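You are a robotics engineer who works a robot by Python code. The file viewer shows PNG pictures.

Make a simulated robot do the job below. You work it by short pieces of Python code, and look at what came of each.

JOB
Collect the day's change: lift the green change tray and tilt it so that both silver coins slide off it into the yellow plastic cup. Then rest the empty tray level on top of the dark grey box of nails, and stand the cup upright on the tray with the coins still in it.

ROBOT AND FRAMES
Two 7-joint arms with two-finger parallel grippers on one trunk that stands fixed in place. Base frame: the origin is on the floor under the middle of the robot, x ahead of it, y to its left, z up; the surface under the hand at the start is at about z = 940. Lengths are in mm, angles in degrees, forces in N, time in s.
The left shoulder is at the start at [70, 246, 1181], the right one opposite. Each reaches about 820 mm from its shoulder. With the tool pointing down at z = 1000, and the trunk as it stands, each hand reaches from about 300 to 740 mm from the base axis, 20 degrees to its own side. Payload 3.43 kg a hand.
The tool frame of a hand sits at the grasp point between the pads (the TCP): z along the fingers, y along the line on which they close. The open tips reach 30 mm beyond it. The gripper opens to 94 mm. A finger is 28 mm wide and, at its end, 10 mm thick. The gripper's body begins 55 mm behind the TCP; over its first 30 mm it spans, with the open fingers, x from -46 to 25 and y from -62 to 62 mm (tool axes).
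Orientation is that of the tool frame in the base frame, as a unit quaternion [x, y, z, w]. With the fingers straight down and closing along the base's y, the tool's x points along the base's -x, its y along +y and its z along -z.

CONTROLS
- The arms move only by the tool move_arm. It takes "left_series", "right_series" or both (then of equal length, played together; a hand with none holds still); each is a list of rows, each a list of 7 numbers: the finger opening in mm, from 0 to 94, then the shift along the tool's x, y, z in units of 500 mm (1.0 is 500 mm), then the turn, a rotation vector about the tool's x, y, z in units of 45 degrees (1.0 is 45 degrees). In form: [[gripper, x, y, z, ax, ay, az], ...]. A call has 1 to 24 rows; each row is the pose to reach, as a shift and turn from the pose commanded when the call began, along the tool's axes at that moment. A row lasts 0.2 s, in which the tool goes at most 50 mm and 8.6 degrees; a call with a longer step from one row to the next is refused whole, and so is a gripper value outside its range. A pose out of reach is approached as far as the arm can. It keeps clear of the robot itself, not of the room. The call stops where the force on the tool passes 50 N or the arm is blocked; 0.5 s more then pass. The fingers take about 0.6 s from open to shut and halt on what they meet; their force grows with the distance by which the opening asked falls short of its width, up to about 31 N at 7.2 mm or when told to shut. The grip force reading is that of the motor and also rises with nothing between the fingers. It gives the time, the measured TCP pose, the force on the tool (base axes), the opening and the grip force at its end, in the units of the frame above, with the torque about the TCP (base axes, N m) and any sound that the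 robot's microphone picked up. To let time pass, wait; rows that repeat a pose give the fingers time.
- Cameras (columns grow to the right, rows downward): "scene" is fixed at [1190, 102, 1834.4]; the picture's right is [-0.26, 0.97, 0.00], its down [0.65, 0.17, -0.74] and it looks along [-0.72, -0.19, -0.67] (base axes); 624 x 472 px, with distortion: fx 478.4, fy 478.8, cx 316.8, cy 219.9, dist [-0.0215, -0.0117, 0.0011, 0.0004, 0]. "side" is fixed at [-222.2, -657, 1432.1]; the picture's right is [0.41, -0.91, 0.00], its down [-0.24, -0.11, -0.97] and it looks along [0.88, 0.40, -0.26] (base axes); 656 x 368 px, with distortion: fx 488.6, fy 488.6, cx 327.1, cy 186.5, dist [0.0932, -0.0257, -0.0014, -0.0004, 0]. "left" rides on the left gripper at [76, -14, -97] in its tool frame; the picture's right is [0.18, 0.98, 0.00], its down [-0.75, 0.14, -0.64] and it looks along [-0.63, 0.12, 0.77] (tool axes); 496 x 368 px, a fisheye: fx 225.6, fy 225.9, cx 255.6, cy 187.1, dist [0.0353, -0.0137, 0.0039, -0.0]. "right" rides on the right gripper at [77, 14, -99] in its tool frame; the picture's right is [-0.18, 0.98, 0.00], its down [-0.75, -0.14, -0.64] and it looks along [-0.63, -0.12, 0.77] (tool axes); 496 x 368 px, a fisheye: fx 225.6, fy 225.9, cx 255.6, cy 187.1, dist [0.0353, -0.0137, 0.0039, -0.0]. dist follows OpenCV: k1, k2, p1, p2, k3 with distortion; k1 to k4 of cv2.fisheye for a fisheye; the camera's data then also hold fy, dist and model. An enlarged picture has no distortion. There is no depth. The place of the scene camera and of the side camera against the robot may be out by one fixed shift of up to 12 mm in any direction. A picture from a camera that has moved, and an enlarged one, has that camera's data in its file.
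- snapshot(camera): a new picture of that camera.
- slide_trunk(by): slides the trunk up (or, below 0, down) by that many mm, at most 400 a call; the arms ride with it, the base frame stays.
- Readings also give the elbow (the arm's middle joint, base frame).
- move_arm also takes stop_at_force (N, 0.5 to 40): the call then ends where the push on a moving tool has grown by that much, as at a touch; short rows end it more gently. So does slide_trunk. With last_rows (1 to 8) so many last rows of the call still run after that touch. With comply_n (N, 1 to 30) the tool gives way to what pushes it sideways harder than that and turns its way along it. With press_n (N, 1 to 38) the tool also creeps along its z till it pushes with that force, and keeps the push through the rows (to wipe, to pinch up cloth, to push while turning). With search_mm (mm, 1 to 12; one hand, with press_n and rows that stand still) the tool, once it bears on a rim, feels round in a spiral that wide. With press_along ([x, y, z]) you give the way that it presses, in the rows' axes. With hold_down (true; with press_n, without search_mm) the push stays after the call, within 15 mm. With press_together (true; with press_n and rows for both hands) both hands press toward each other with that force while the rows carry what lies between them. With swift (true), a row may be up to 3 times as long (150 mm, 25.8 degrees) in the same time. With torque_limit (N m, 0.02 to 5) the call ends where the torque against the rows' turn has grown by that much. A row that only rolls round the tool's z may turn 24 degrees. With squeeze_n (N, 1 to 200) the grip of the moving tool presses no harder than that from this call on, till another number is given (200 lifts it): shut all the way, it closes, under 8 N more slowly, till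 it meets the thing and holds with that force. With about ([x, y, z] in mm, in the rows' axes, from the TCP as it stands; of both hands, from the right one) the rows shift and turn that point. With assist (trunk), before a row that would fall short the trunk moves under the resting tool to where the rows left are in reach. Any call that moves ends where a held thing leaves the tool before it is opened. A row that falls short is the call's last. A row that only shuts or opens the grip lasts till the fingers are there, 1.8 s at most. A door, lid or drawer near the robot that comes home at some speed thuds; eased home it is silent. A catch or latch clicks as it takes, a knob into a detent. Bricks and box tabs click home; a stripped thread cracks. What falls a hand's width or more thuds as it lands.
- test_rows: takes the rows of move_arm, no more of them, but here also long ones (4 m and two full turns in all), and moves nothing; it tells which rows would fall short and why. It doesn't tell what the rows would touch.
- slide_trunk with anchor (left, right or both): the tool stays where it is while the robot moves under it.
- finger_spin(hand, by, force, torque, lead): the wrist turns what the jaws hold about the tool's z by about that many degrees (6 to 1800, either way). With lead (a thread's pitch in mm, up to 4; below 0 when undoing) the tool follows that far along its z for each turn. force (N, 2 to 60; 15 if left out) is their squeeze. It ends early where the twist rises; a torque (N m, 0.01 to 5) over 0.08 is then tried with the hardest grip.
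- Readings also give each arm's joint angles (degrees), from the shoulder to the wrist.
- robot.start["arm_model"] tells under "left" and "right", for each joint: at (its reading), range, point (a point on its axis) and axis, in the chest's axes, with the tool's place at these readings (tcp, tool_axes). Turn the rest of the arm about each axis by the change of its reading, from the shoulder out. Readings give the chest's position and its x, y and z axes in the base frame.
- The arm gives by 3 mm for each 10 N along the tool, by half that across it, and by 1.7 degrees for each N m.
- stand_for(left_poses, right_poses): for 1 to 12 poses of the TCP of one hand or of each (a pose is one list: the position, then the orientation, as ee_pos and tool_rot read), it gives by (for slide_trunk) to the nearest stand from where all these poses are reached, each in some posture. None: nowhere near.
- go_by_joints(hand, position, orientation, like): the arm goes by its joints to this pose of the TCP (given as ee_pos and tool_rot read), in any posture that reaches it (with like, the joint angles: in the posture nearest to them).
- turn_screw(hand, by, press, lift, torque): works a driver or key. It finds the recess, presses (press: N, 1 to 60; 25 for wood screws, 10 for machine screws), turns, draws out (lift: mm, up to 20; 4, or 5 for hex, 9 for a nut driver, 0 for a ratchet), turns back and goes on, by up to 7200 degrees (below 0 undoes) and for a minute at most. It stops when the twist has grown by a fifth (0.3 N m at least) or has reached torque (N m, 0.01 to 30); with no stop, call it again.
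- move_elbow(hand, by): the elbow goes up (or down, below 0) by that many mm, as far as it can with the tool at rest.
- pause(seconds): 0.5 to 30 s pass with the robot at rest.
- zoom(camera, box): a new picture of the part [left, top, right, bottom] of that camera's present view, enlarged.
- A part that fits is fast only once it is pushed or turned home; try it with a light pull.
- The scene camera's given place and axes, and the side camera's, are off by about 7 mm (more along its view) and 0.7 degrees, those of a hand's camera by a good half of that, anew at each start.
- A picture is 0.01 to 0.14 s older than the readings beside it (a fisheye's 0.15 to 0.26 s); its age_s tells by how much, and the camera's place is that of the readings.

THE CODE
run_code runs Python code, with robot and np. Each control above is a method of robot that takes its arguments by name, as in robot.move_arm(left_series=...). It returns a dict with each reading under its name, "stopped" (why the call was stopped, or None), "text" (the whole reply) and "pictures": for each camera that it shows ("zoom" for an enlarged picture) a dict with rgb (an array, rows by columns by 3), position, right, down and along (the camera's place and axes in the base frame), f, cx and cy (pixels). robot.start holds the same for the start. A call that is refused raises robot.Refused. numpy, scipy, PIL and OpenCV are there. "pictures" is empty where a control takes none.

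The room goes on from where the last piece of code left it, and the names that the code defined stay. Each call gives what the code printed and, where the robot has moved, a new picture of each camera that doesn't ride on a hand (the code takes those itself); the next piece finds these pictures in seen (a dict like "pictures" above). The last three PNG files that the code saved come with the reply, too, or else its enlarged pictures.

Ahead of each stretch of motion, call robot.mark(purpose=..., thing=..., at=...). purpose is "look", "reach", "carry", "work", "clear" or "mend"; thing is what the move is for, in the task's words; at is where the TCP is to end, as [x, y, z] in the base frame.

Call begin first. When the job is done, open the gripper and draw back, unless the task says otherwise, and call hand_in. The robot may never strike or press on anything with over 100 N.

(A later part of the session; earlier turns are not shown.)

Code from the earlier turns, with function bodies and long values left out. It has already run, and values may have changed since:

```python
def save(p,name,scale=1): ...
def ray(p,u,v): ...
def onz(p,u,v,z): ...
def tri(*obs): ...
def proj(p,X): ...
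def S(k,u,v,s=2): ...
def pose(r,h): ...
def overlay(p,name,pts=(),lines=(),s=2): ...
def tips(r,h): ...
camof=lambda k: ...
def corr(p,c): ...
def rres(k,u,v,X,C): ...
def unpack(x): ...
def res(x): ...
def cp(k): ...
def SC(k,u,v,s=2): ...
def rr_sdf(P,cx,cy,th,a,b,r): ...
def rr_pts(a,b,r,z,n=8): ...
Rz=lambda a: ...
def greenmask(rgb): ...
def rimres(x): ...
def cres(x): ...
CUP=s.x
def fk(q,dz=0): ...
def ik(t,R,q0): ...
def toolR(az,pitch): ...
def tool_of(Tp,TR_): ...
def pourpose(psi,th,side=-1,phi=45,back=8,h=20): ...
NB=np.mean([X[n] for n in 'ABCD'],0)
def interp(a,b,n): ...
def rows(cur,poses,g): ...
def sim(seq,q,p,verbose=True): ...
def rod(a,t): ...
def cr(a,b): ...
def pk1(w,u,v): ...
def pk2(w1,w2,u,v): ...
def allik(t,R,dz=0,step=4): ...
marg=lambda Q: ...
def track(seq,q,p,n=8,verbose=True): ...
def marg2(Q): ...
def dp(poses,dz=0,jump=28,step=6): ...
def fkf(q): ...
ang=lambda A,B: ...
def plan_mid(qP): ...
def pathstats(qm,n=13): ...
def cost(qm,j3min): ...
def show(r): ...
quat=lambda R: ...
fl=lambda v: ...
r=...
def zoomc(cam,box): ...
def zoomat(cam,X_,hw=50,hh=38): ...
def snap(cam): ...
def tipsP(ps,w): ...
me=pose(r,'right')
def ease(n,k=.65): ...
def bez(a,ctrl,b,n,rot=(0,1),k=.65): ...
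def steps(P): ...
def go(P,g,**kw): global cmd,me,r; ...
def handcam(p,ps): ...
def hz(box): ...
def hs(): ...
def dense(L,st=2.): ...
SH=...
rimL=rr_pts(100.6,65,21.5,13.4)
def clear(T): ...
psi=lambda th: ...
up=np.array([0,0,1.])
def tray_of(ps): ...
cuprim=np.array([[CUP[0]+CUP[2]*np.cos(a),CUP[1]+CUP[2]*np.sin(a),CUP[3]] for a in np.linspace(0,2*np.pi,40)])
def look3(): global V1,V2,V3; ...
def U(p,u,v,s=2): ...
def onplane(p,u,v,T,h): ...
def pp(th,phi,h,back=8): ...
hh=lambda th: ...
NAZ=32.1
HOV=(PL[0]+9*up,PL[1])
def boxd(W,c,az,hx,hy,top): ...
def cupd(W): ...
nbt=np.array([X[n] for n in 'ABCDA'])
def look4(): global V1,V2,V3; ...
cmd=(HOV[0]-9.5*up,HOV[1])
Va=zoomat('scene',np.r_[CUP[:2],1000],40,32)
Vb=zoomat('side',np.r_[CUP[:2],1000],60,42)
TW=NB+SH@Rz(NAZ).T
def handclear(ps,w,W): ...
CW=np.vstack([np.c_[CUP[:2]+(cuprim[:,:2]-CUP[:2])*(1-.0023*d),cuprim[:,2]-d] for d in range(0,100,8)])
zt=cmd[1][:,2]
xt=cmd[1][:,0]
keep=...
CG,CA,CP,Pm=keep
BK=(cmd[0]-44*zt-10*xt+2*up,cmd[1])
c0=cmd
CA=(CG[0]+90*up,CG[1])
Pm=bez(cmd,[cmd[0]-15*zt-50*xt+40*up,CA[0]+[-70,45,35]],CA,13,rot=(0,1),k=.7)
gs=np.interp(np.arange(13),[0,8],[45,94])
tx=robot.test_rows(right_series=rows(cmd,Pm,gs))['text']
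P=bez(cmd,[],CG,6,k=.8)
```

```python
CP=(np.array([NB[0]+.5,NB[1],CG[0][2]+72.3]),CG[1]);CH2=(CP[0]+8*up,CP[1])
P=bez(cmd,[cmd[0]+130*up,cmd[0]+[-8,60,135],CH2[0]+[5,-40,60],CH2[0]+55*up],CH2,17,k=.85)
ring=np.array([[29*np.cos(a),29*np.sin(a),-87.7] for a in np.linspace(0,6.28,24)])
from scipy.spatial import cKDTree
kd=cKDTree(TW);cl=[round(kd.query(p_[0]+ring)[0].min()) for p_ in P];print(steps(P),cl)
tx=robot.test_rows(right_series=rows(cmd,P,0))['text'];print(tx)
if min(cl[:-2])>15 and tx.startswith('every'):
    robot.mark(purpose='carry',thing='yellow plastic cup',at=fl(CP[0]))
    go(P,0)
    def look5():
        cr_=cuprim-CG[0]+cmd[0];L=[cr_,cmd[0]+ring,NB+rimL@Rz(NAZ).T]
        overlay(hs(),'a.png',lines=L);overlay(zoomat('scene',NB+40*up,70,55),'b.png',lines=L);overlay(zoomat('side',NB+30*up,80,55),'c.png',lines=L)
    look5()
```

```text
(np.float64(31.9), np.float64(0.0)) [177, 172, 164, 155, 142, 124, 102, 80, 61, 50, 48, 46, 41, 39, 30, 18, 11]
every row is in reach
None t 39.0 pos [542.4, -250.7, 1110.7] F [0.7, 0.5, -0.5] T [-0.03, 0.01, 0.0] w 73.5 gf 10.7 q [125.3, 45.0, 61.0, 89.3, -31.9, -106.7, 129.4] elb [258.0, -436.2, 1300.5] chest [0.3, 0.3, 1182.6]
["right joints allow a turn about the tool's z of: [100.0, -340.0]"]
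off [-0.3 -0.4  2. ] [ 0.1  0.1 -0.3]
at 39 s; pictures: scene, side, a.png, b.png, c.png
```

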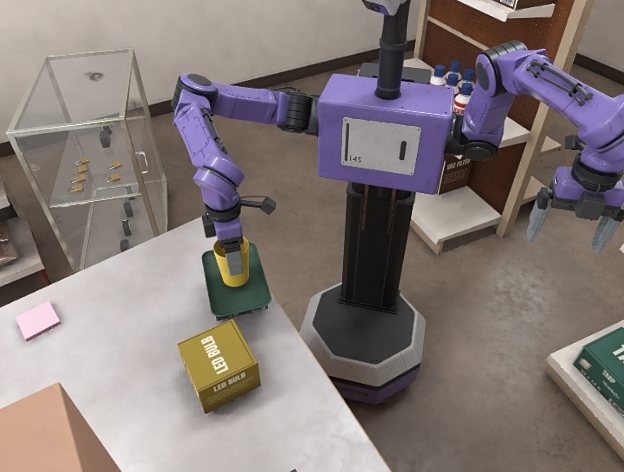

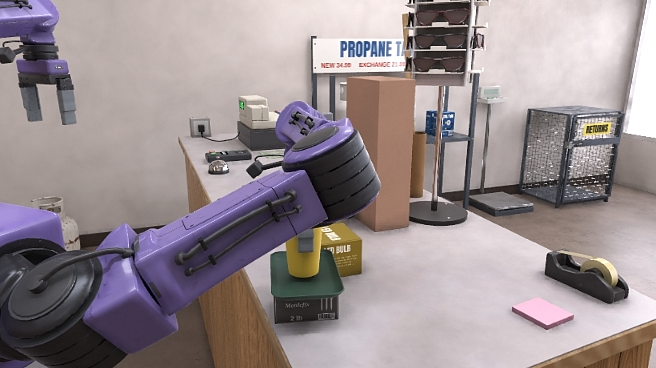

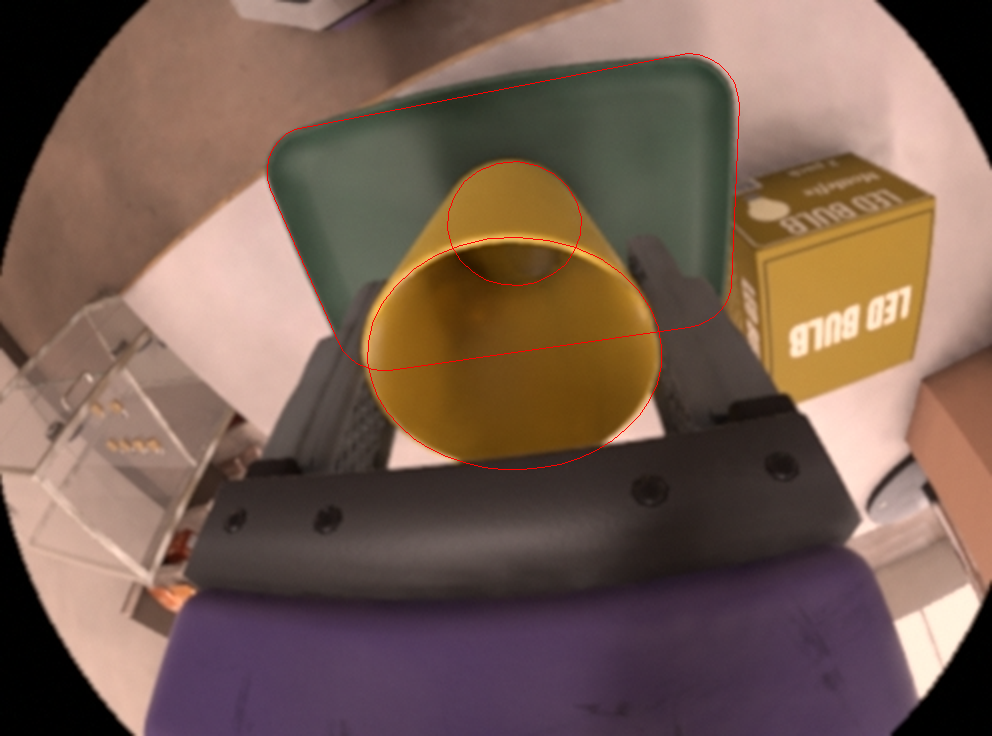

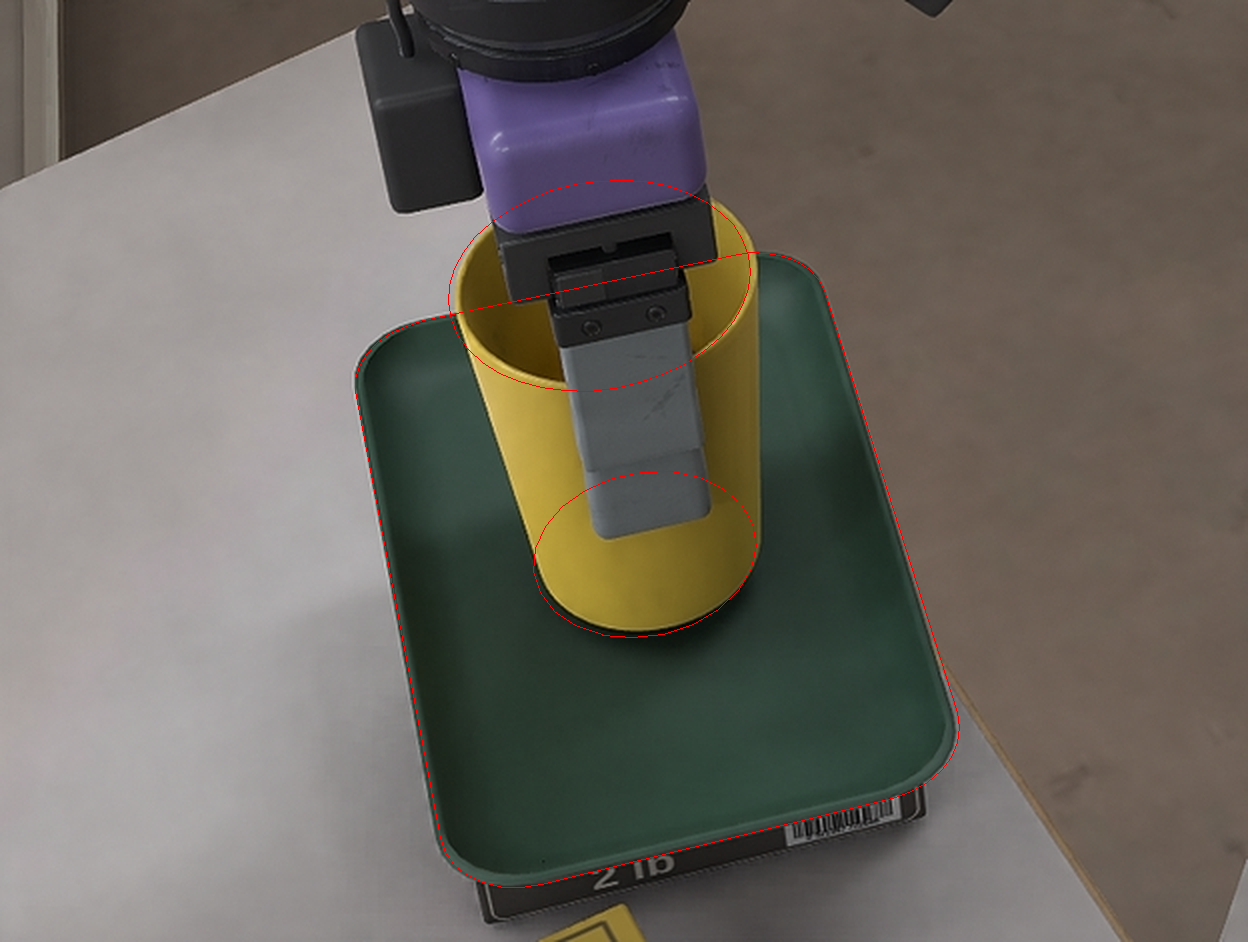

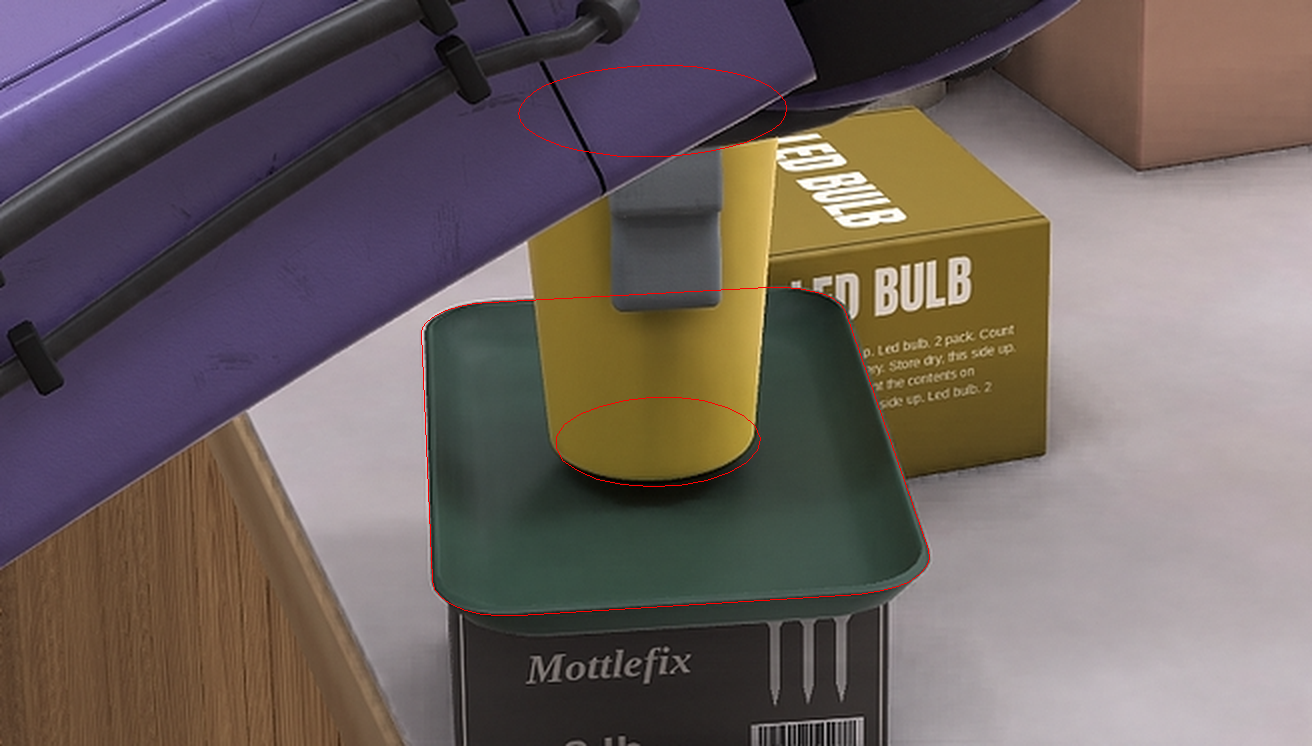

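```python
robot.mark(purpose='carry',thing='yellow plastic cup',at=fl(CP[0]))
go([(CH2[0]-d*up,CH2[1]) for d in(3.5,6.5,8.5,10,11.3,12.5)],0,stop_at_force=2.5)
if r['stopped'] and me[0][2]<CP[0][2]+3.5:
    cmd=(np.r_[CH2[0][:2],me[0][2]-1.5],CH2[1]);c0=cmd
    OUT=(c0[0]+140*up-55*c0[1][:,0]+[-30,-20,0],c0[1])
    robot.mark(purpose='clear',thing='yellow plastic cup',at=fl(OUT[0]))
    P=bez(c0,[c0[0]+90*up,c0[0]+125*up],OUT,9,k=.7)
    CW2=CW-CG[0]+c0[0];print([handclear(p_,94,CW2) for p_ in P])
    go([c0]+P,94)
    p=hs();u,v=proj(p,NB+80*up)[0]
    save(hz([int(u-50),max(0,int(v-50)),int(u+50),int(v+50)]),'a.png',2)
    L=[cuprim-CG[0]+CP[0],NB+rimL@Rz(NAZ).T]
    overlay(zoomat('scene',NB+40*up,70,55),'b.png',lines=L);overlay(zoomat('side',NB+20*up,85,60),'c.png',lines=L)
```

```text
stopped in row 5 (right hand): the force on the tool changed by as much as was asked; the commanded pose now lies on the row's line, as far along as the tool got t 40.4 pos [541.7, -249.0, 1101.4] F [1.1, -0.4, 0.9] T [0.03, -0.05, -0.01] w 73.5 gf 11.1 q [124.6, 45.3, 60.9, 89.8, -33.0, -105.5, 129.0] elb [261.0, -431.6, 1295.1] chest [0.1, 0.4, 1182.9]
["right joints allow a turn about the tool's z of: [100.0, -340.0]", "stopped in row 5 (right hand): the force on the tool changed by as much as was asked; the commanded pose now lies on the row's line, as far along as the tool got"]
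off [-1.   1.3  5.2] [-0.   0.2 -0.3]
[9, 9, 11, 33, 57, 78, 90, 96, 98]
None t 43.2 pos [541.7, -318.3, 1242.0] F [0.7, 0.9, 0.6] T [-0.02, 0.04, 0.03] w 94.0 gf 0.0 q [137.4, 43.0, 58.6, 72.6, -12.6, -129.9, 128.6] elb [237.5, -425.2, 1337.2] chest [0.1, 0.2, 1182.4]
["right joints allow a turn about the tool's z of: [100.0, -330.0]"]
off [-0.2 -1.4  2.1] [-0.   0.2 -0.3]
at 43 s; pictures: scene, side, a.png, b.png, c.png
```

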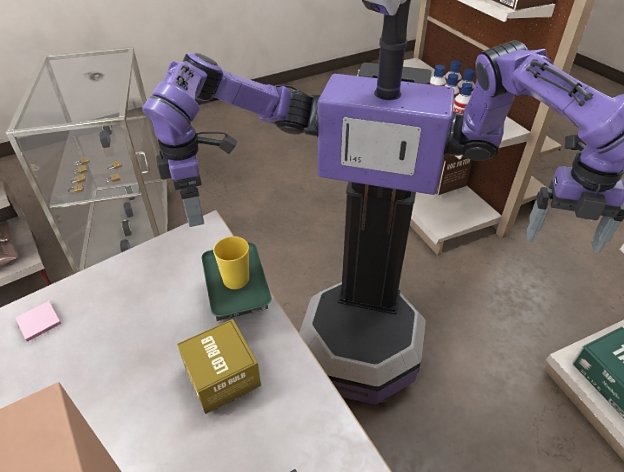

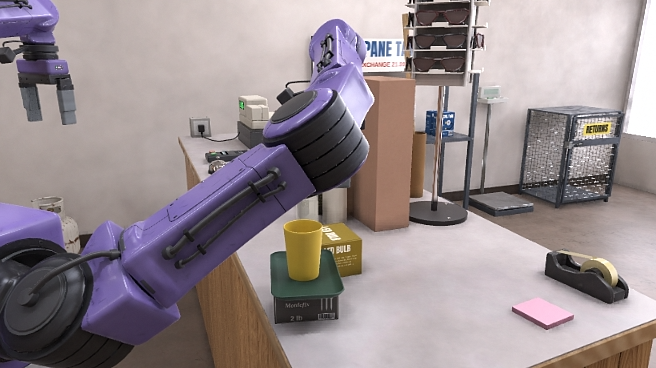

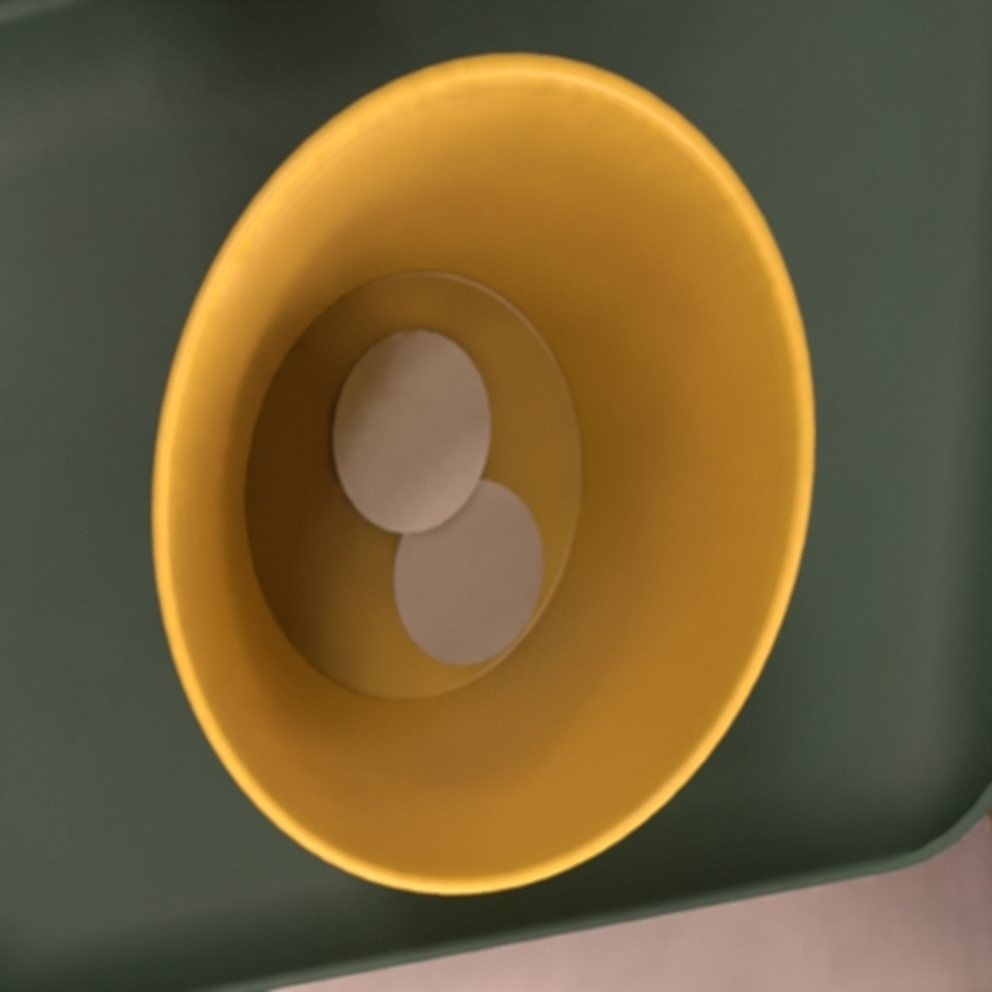

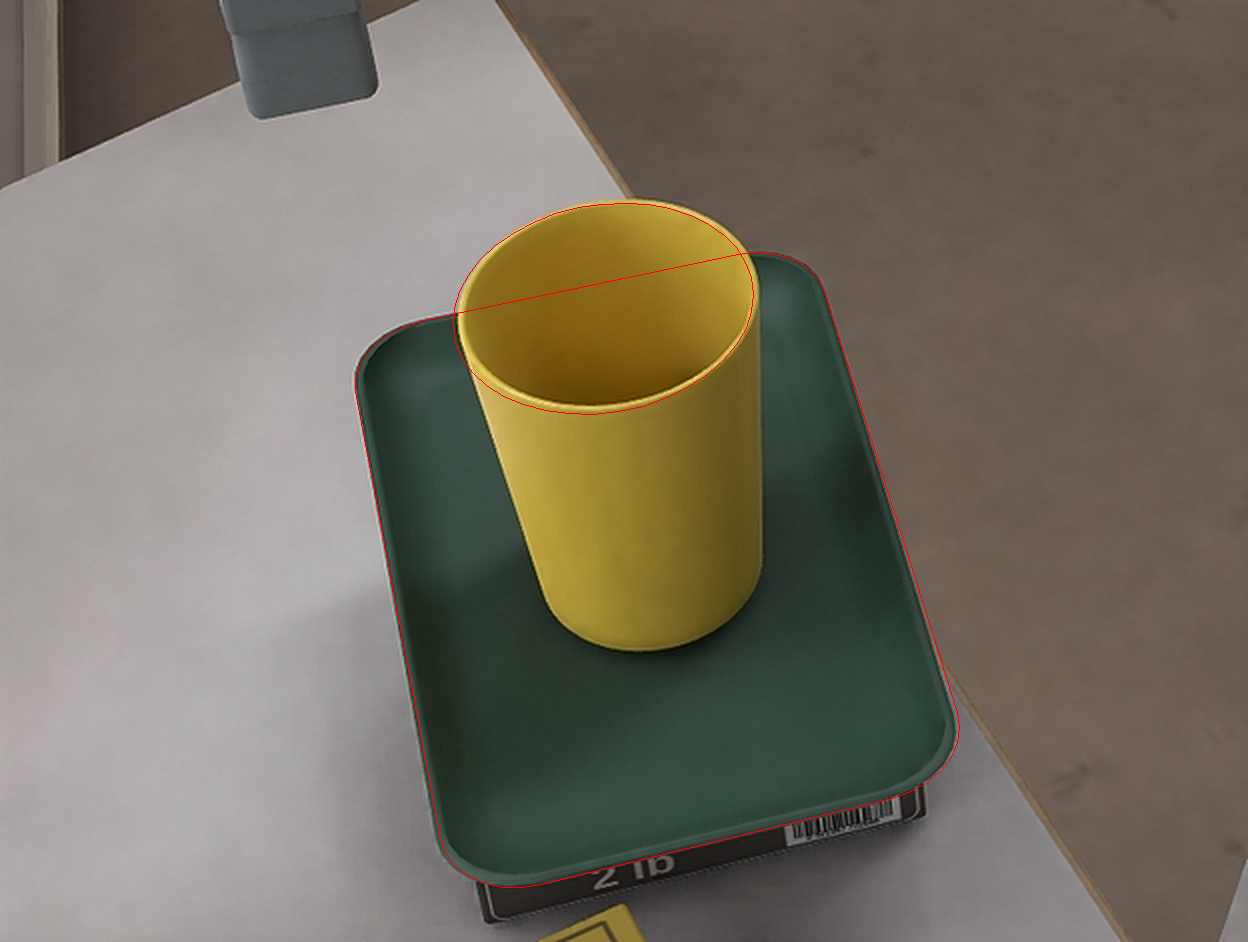

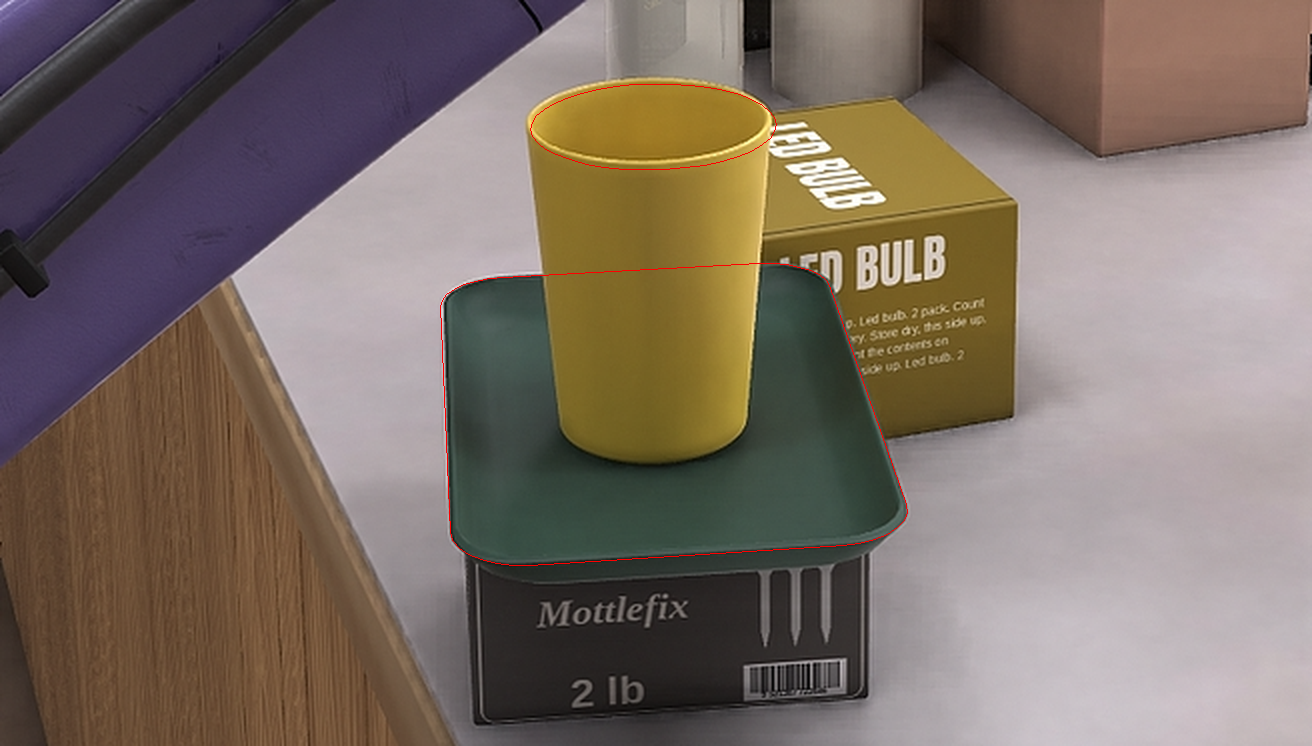

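Request:
hand_in()

```text
Handed in.
```

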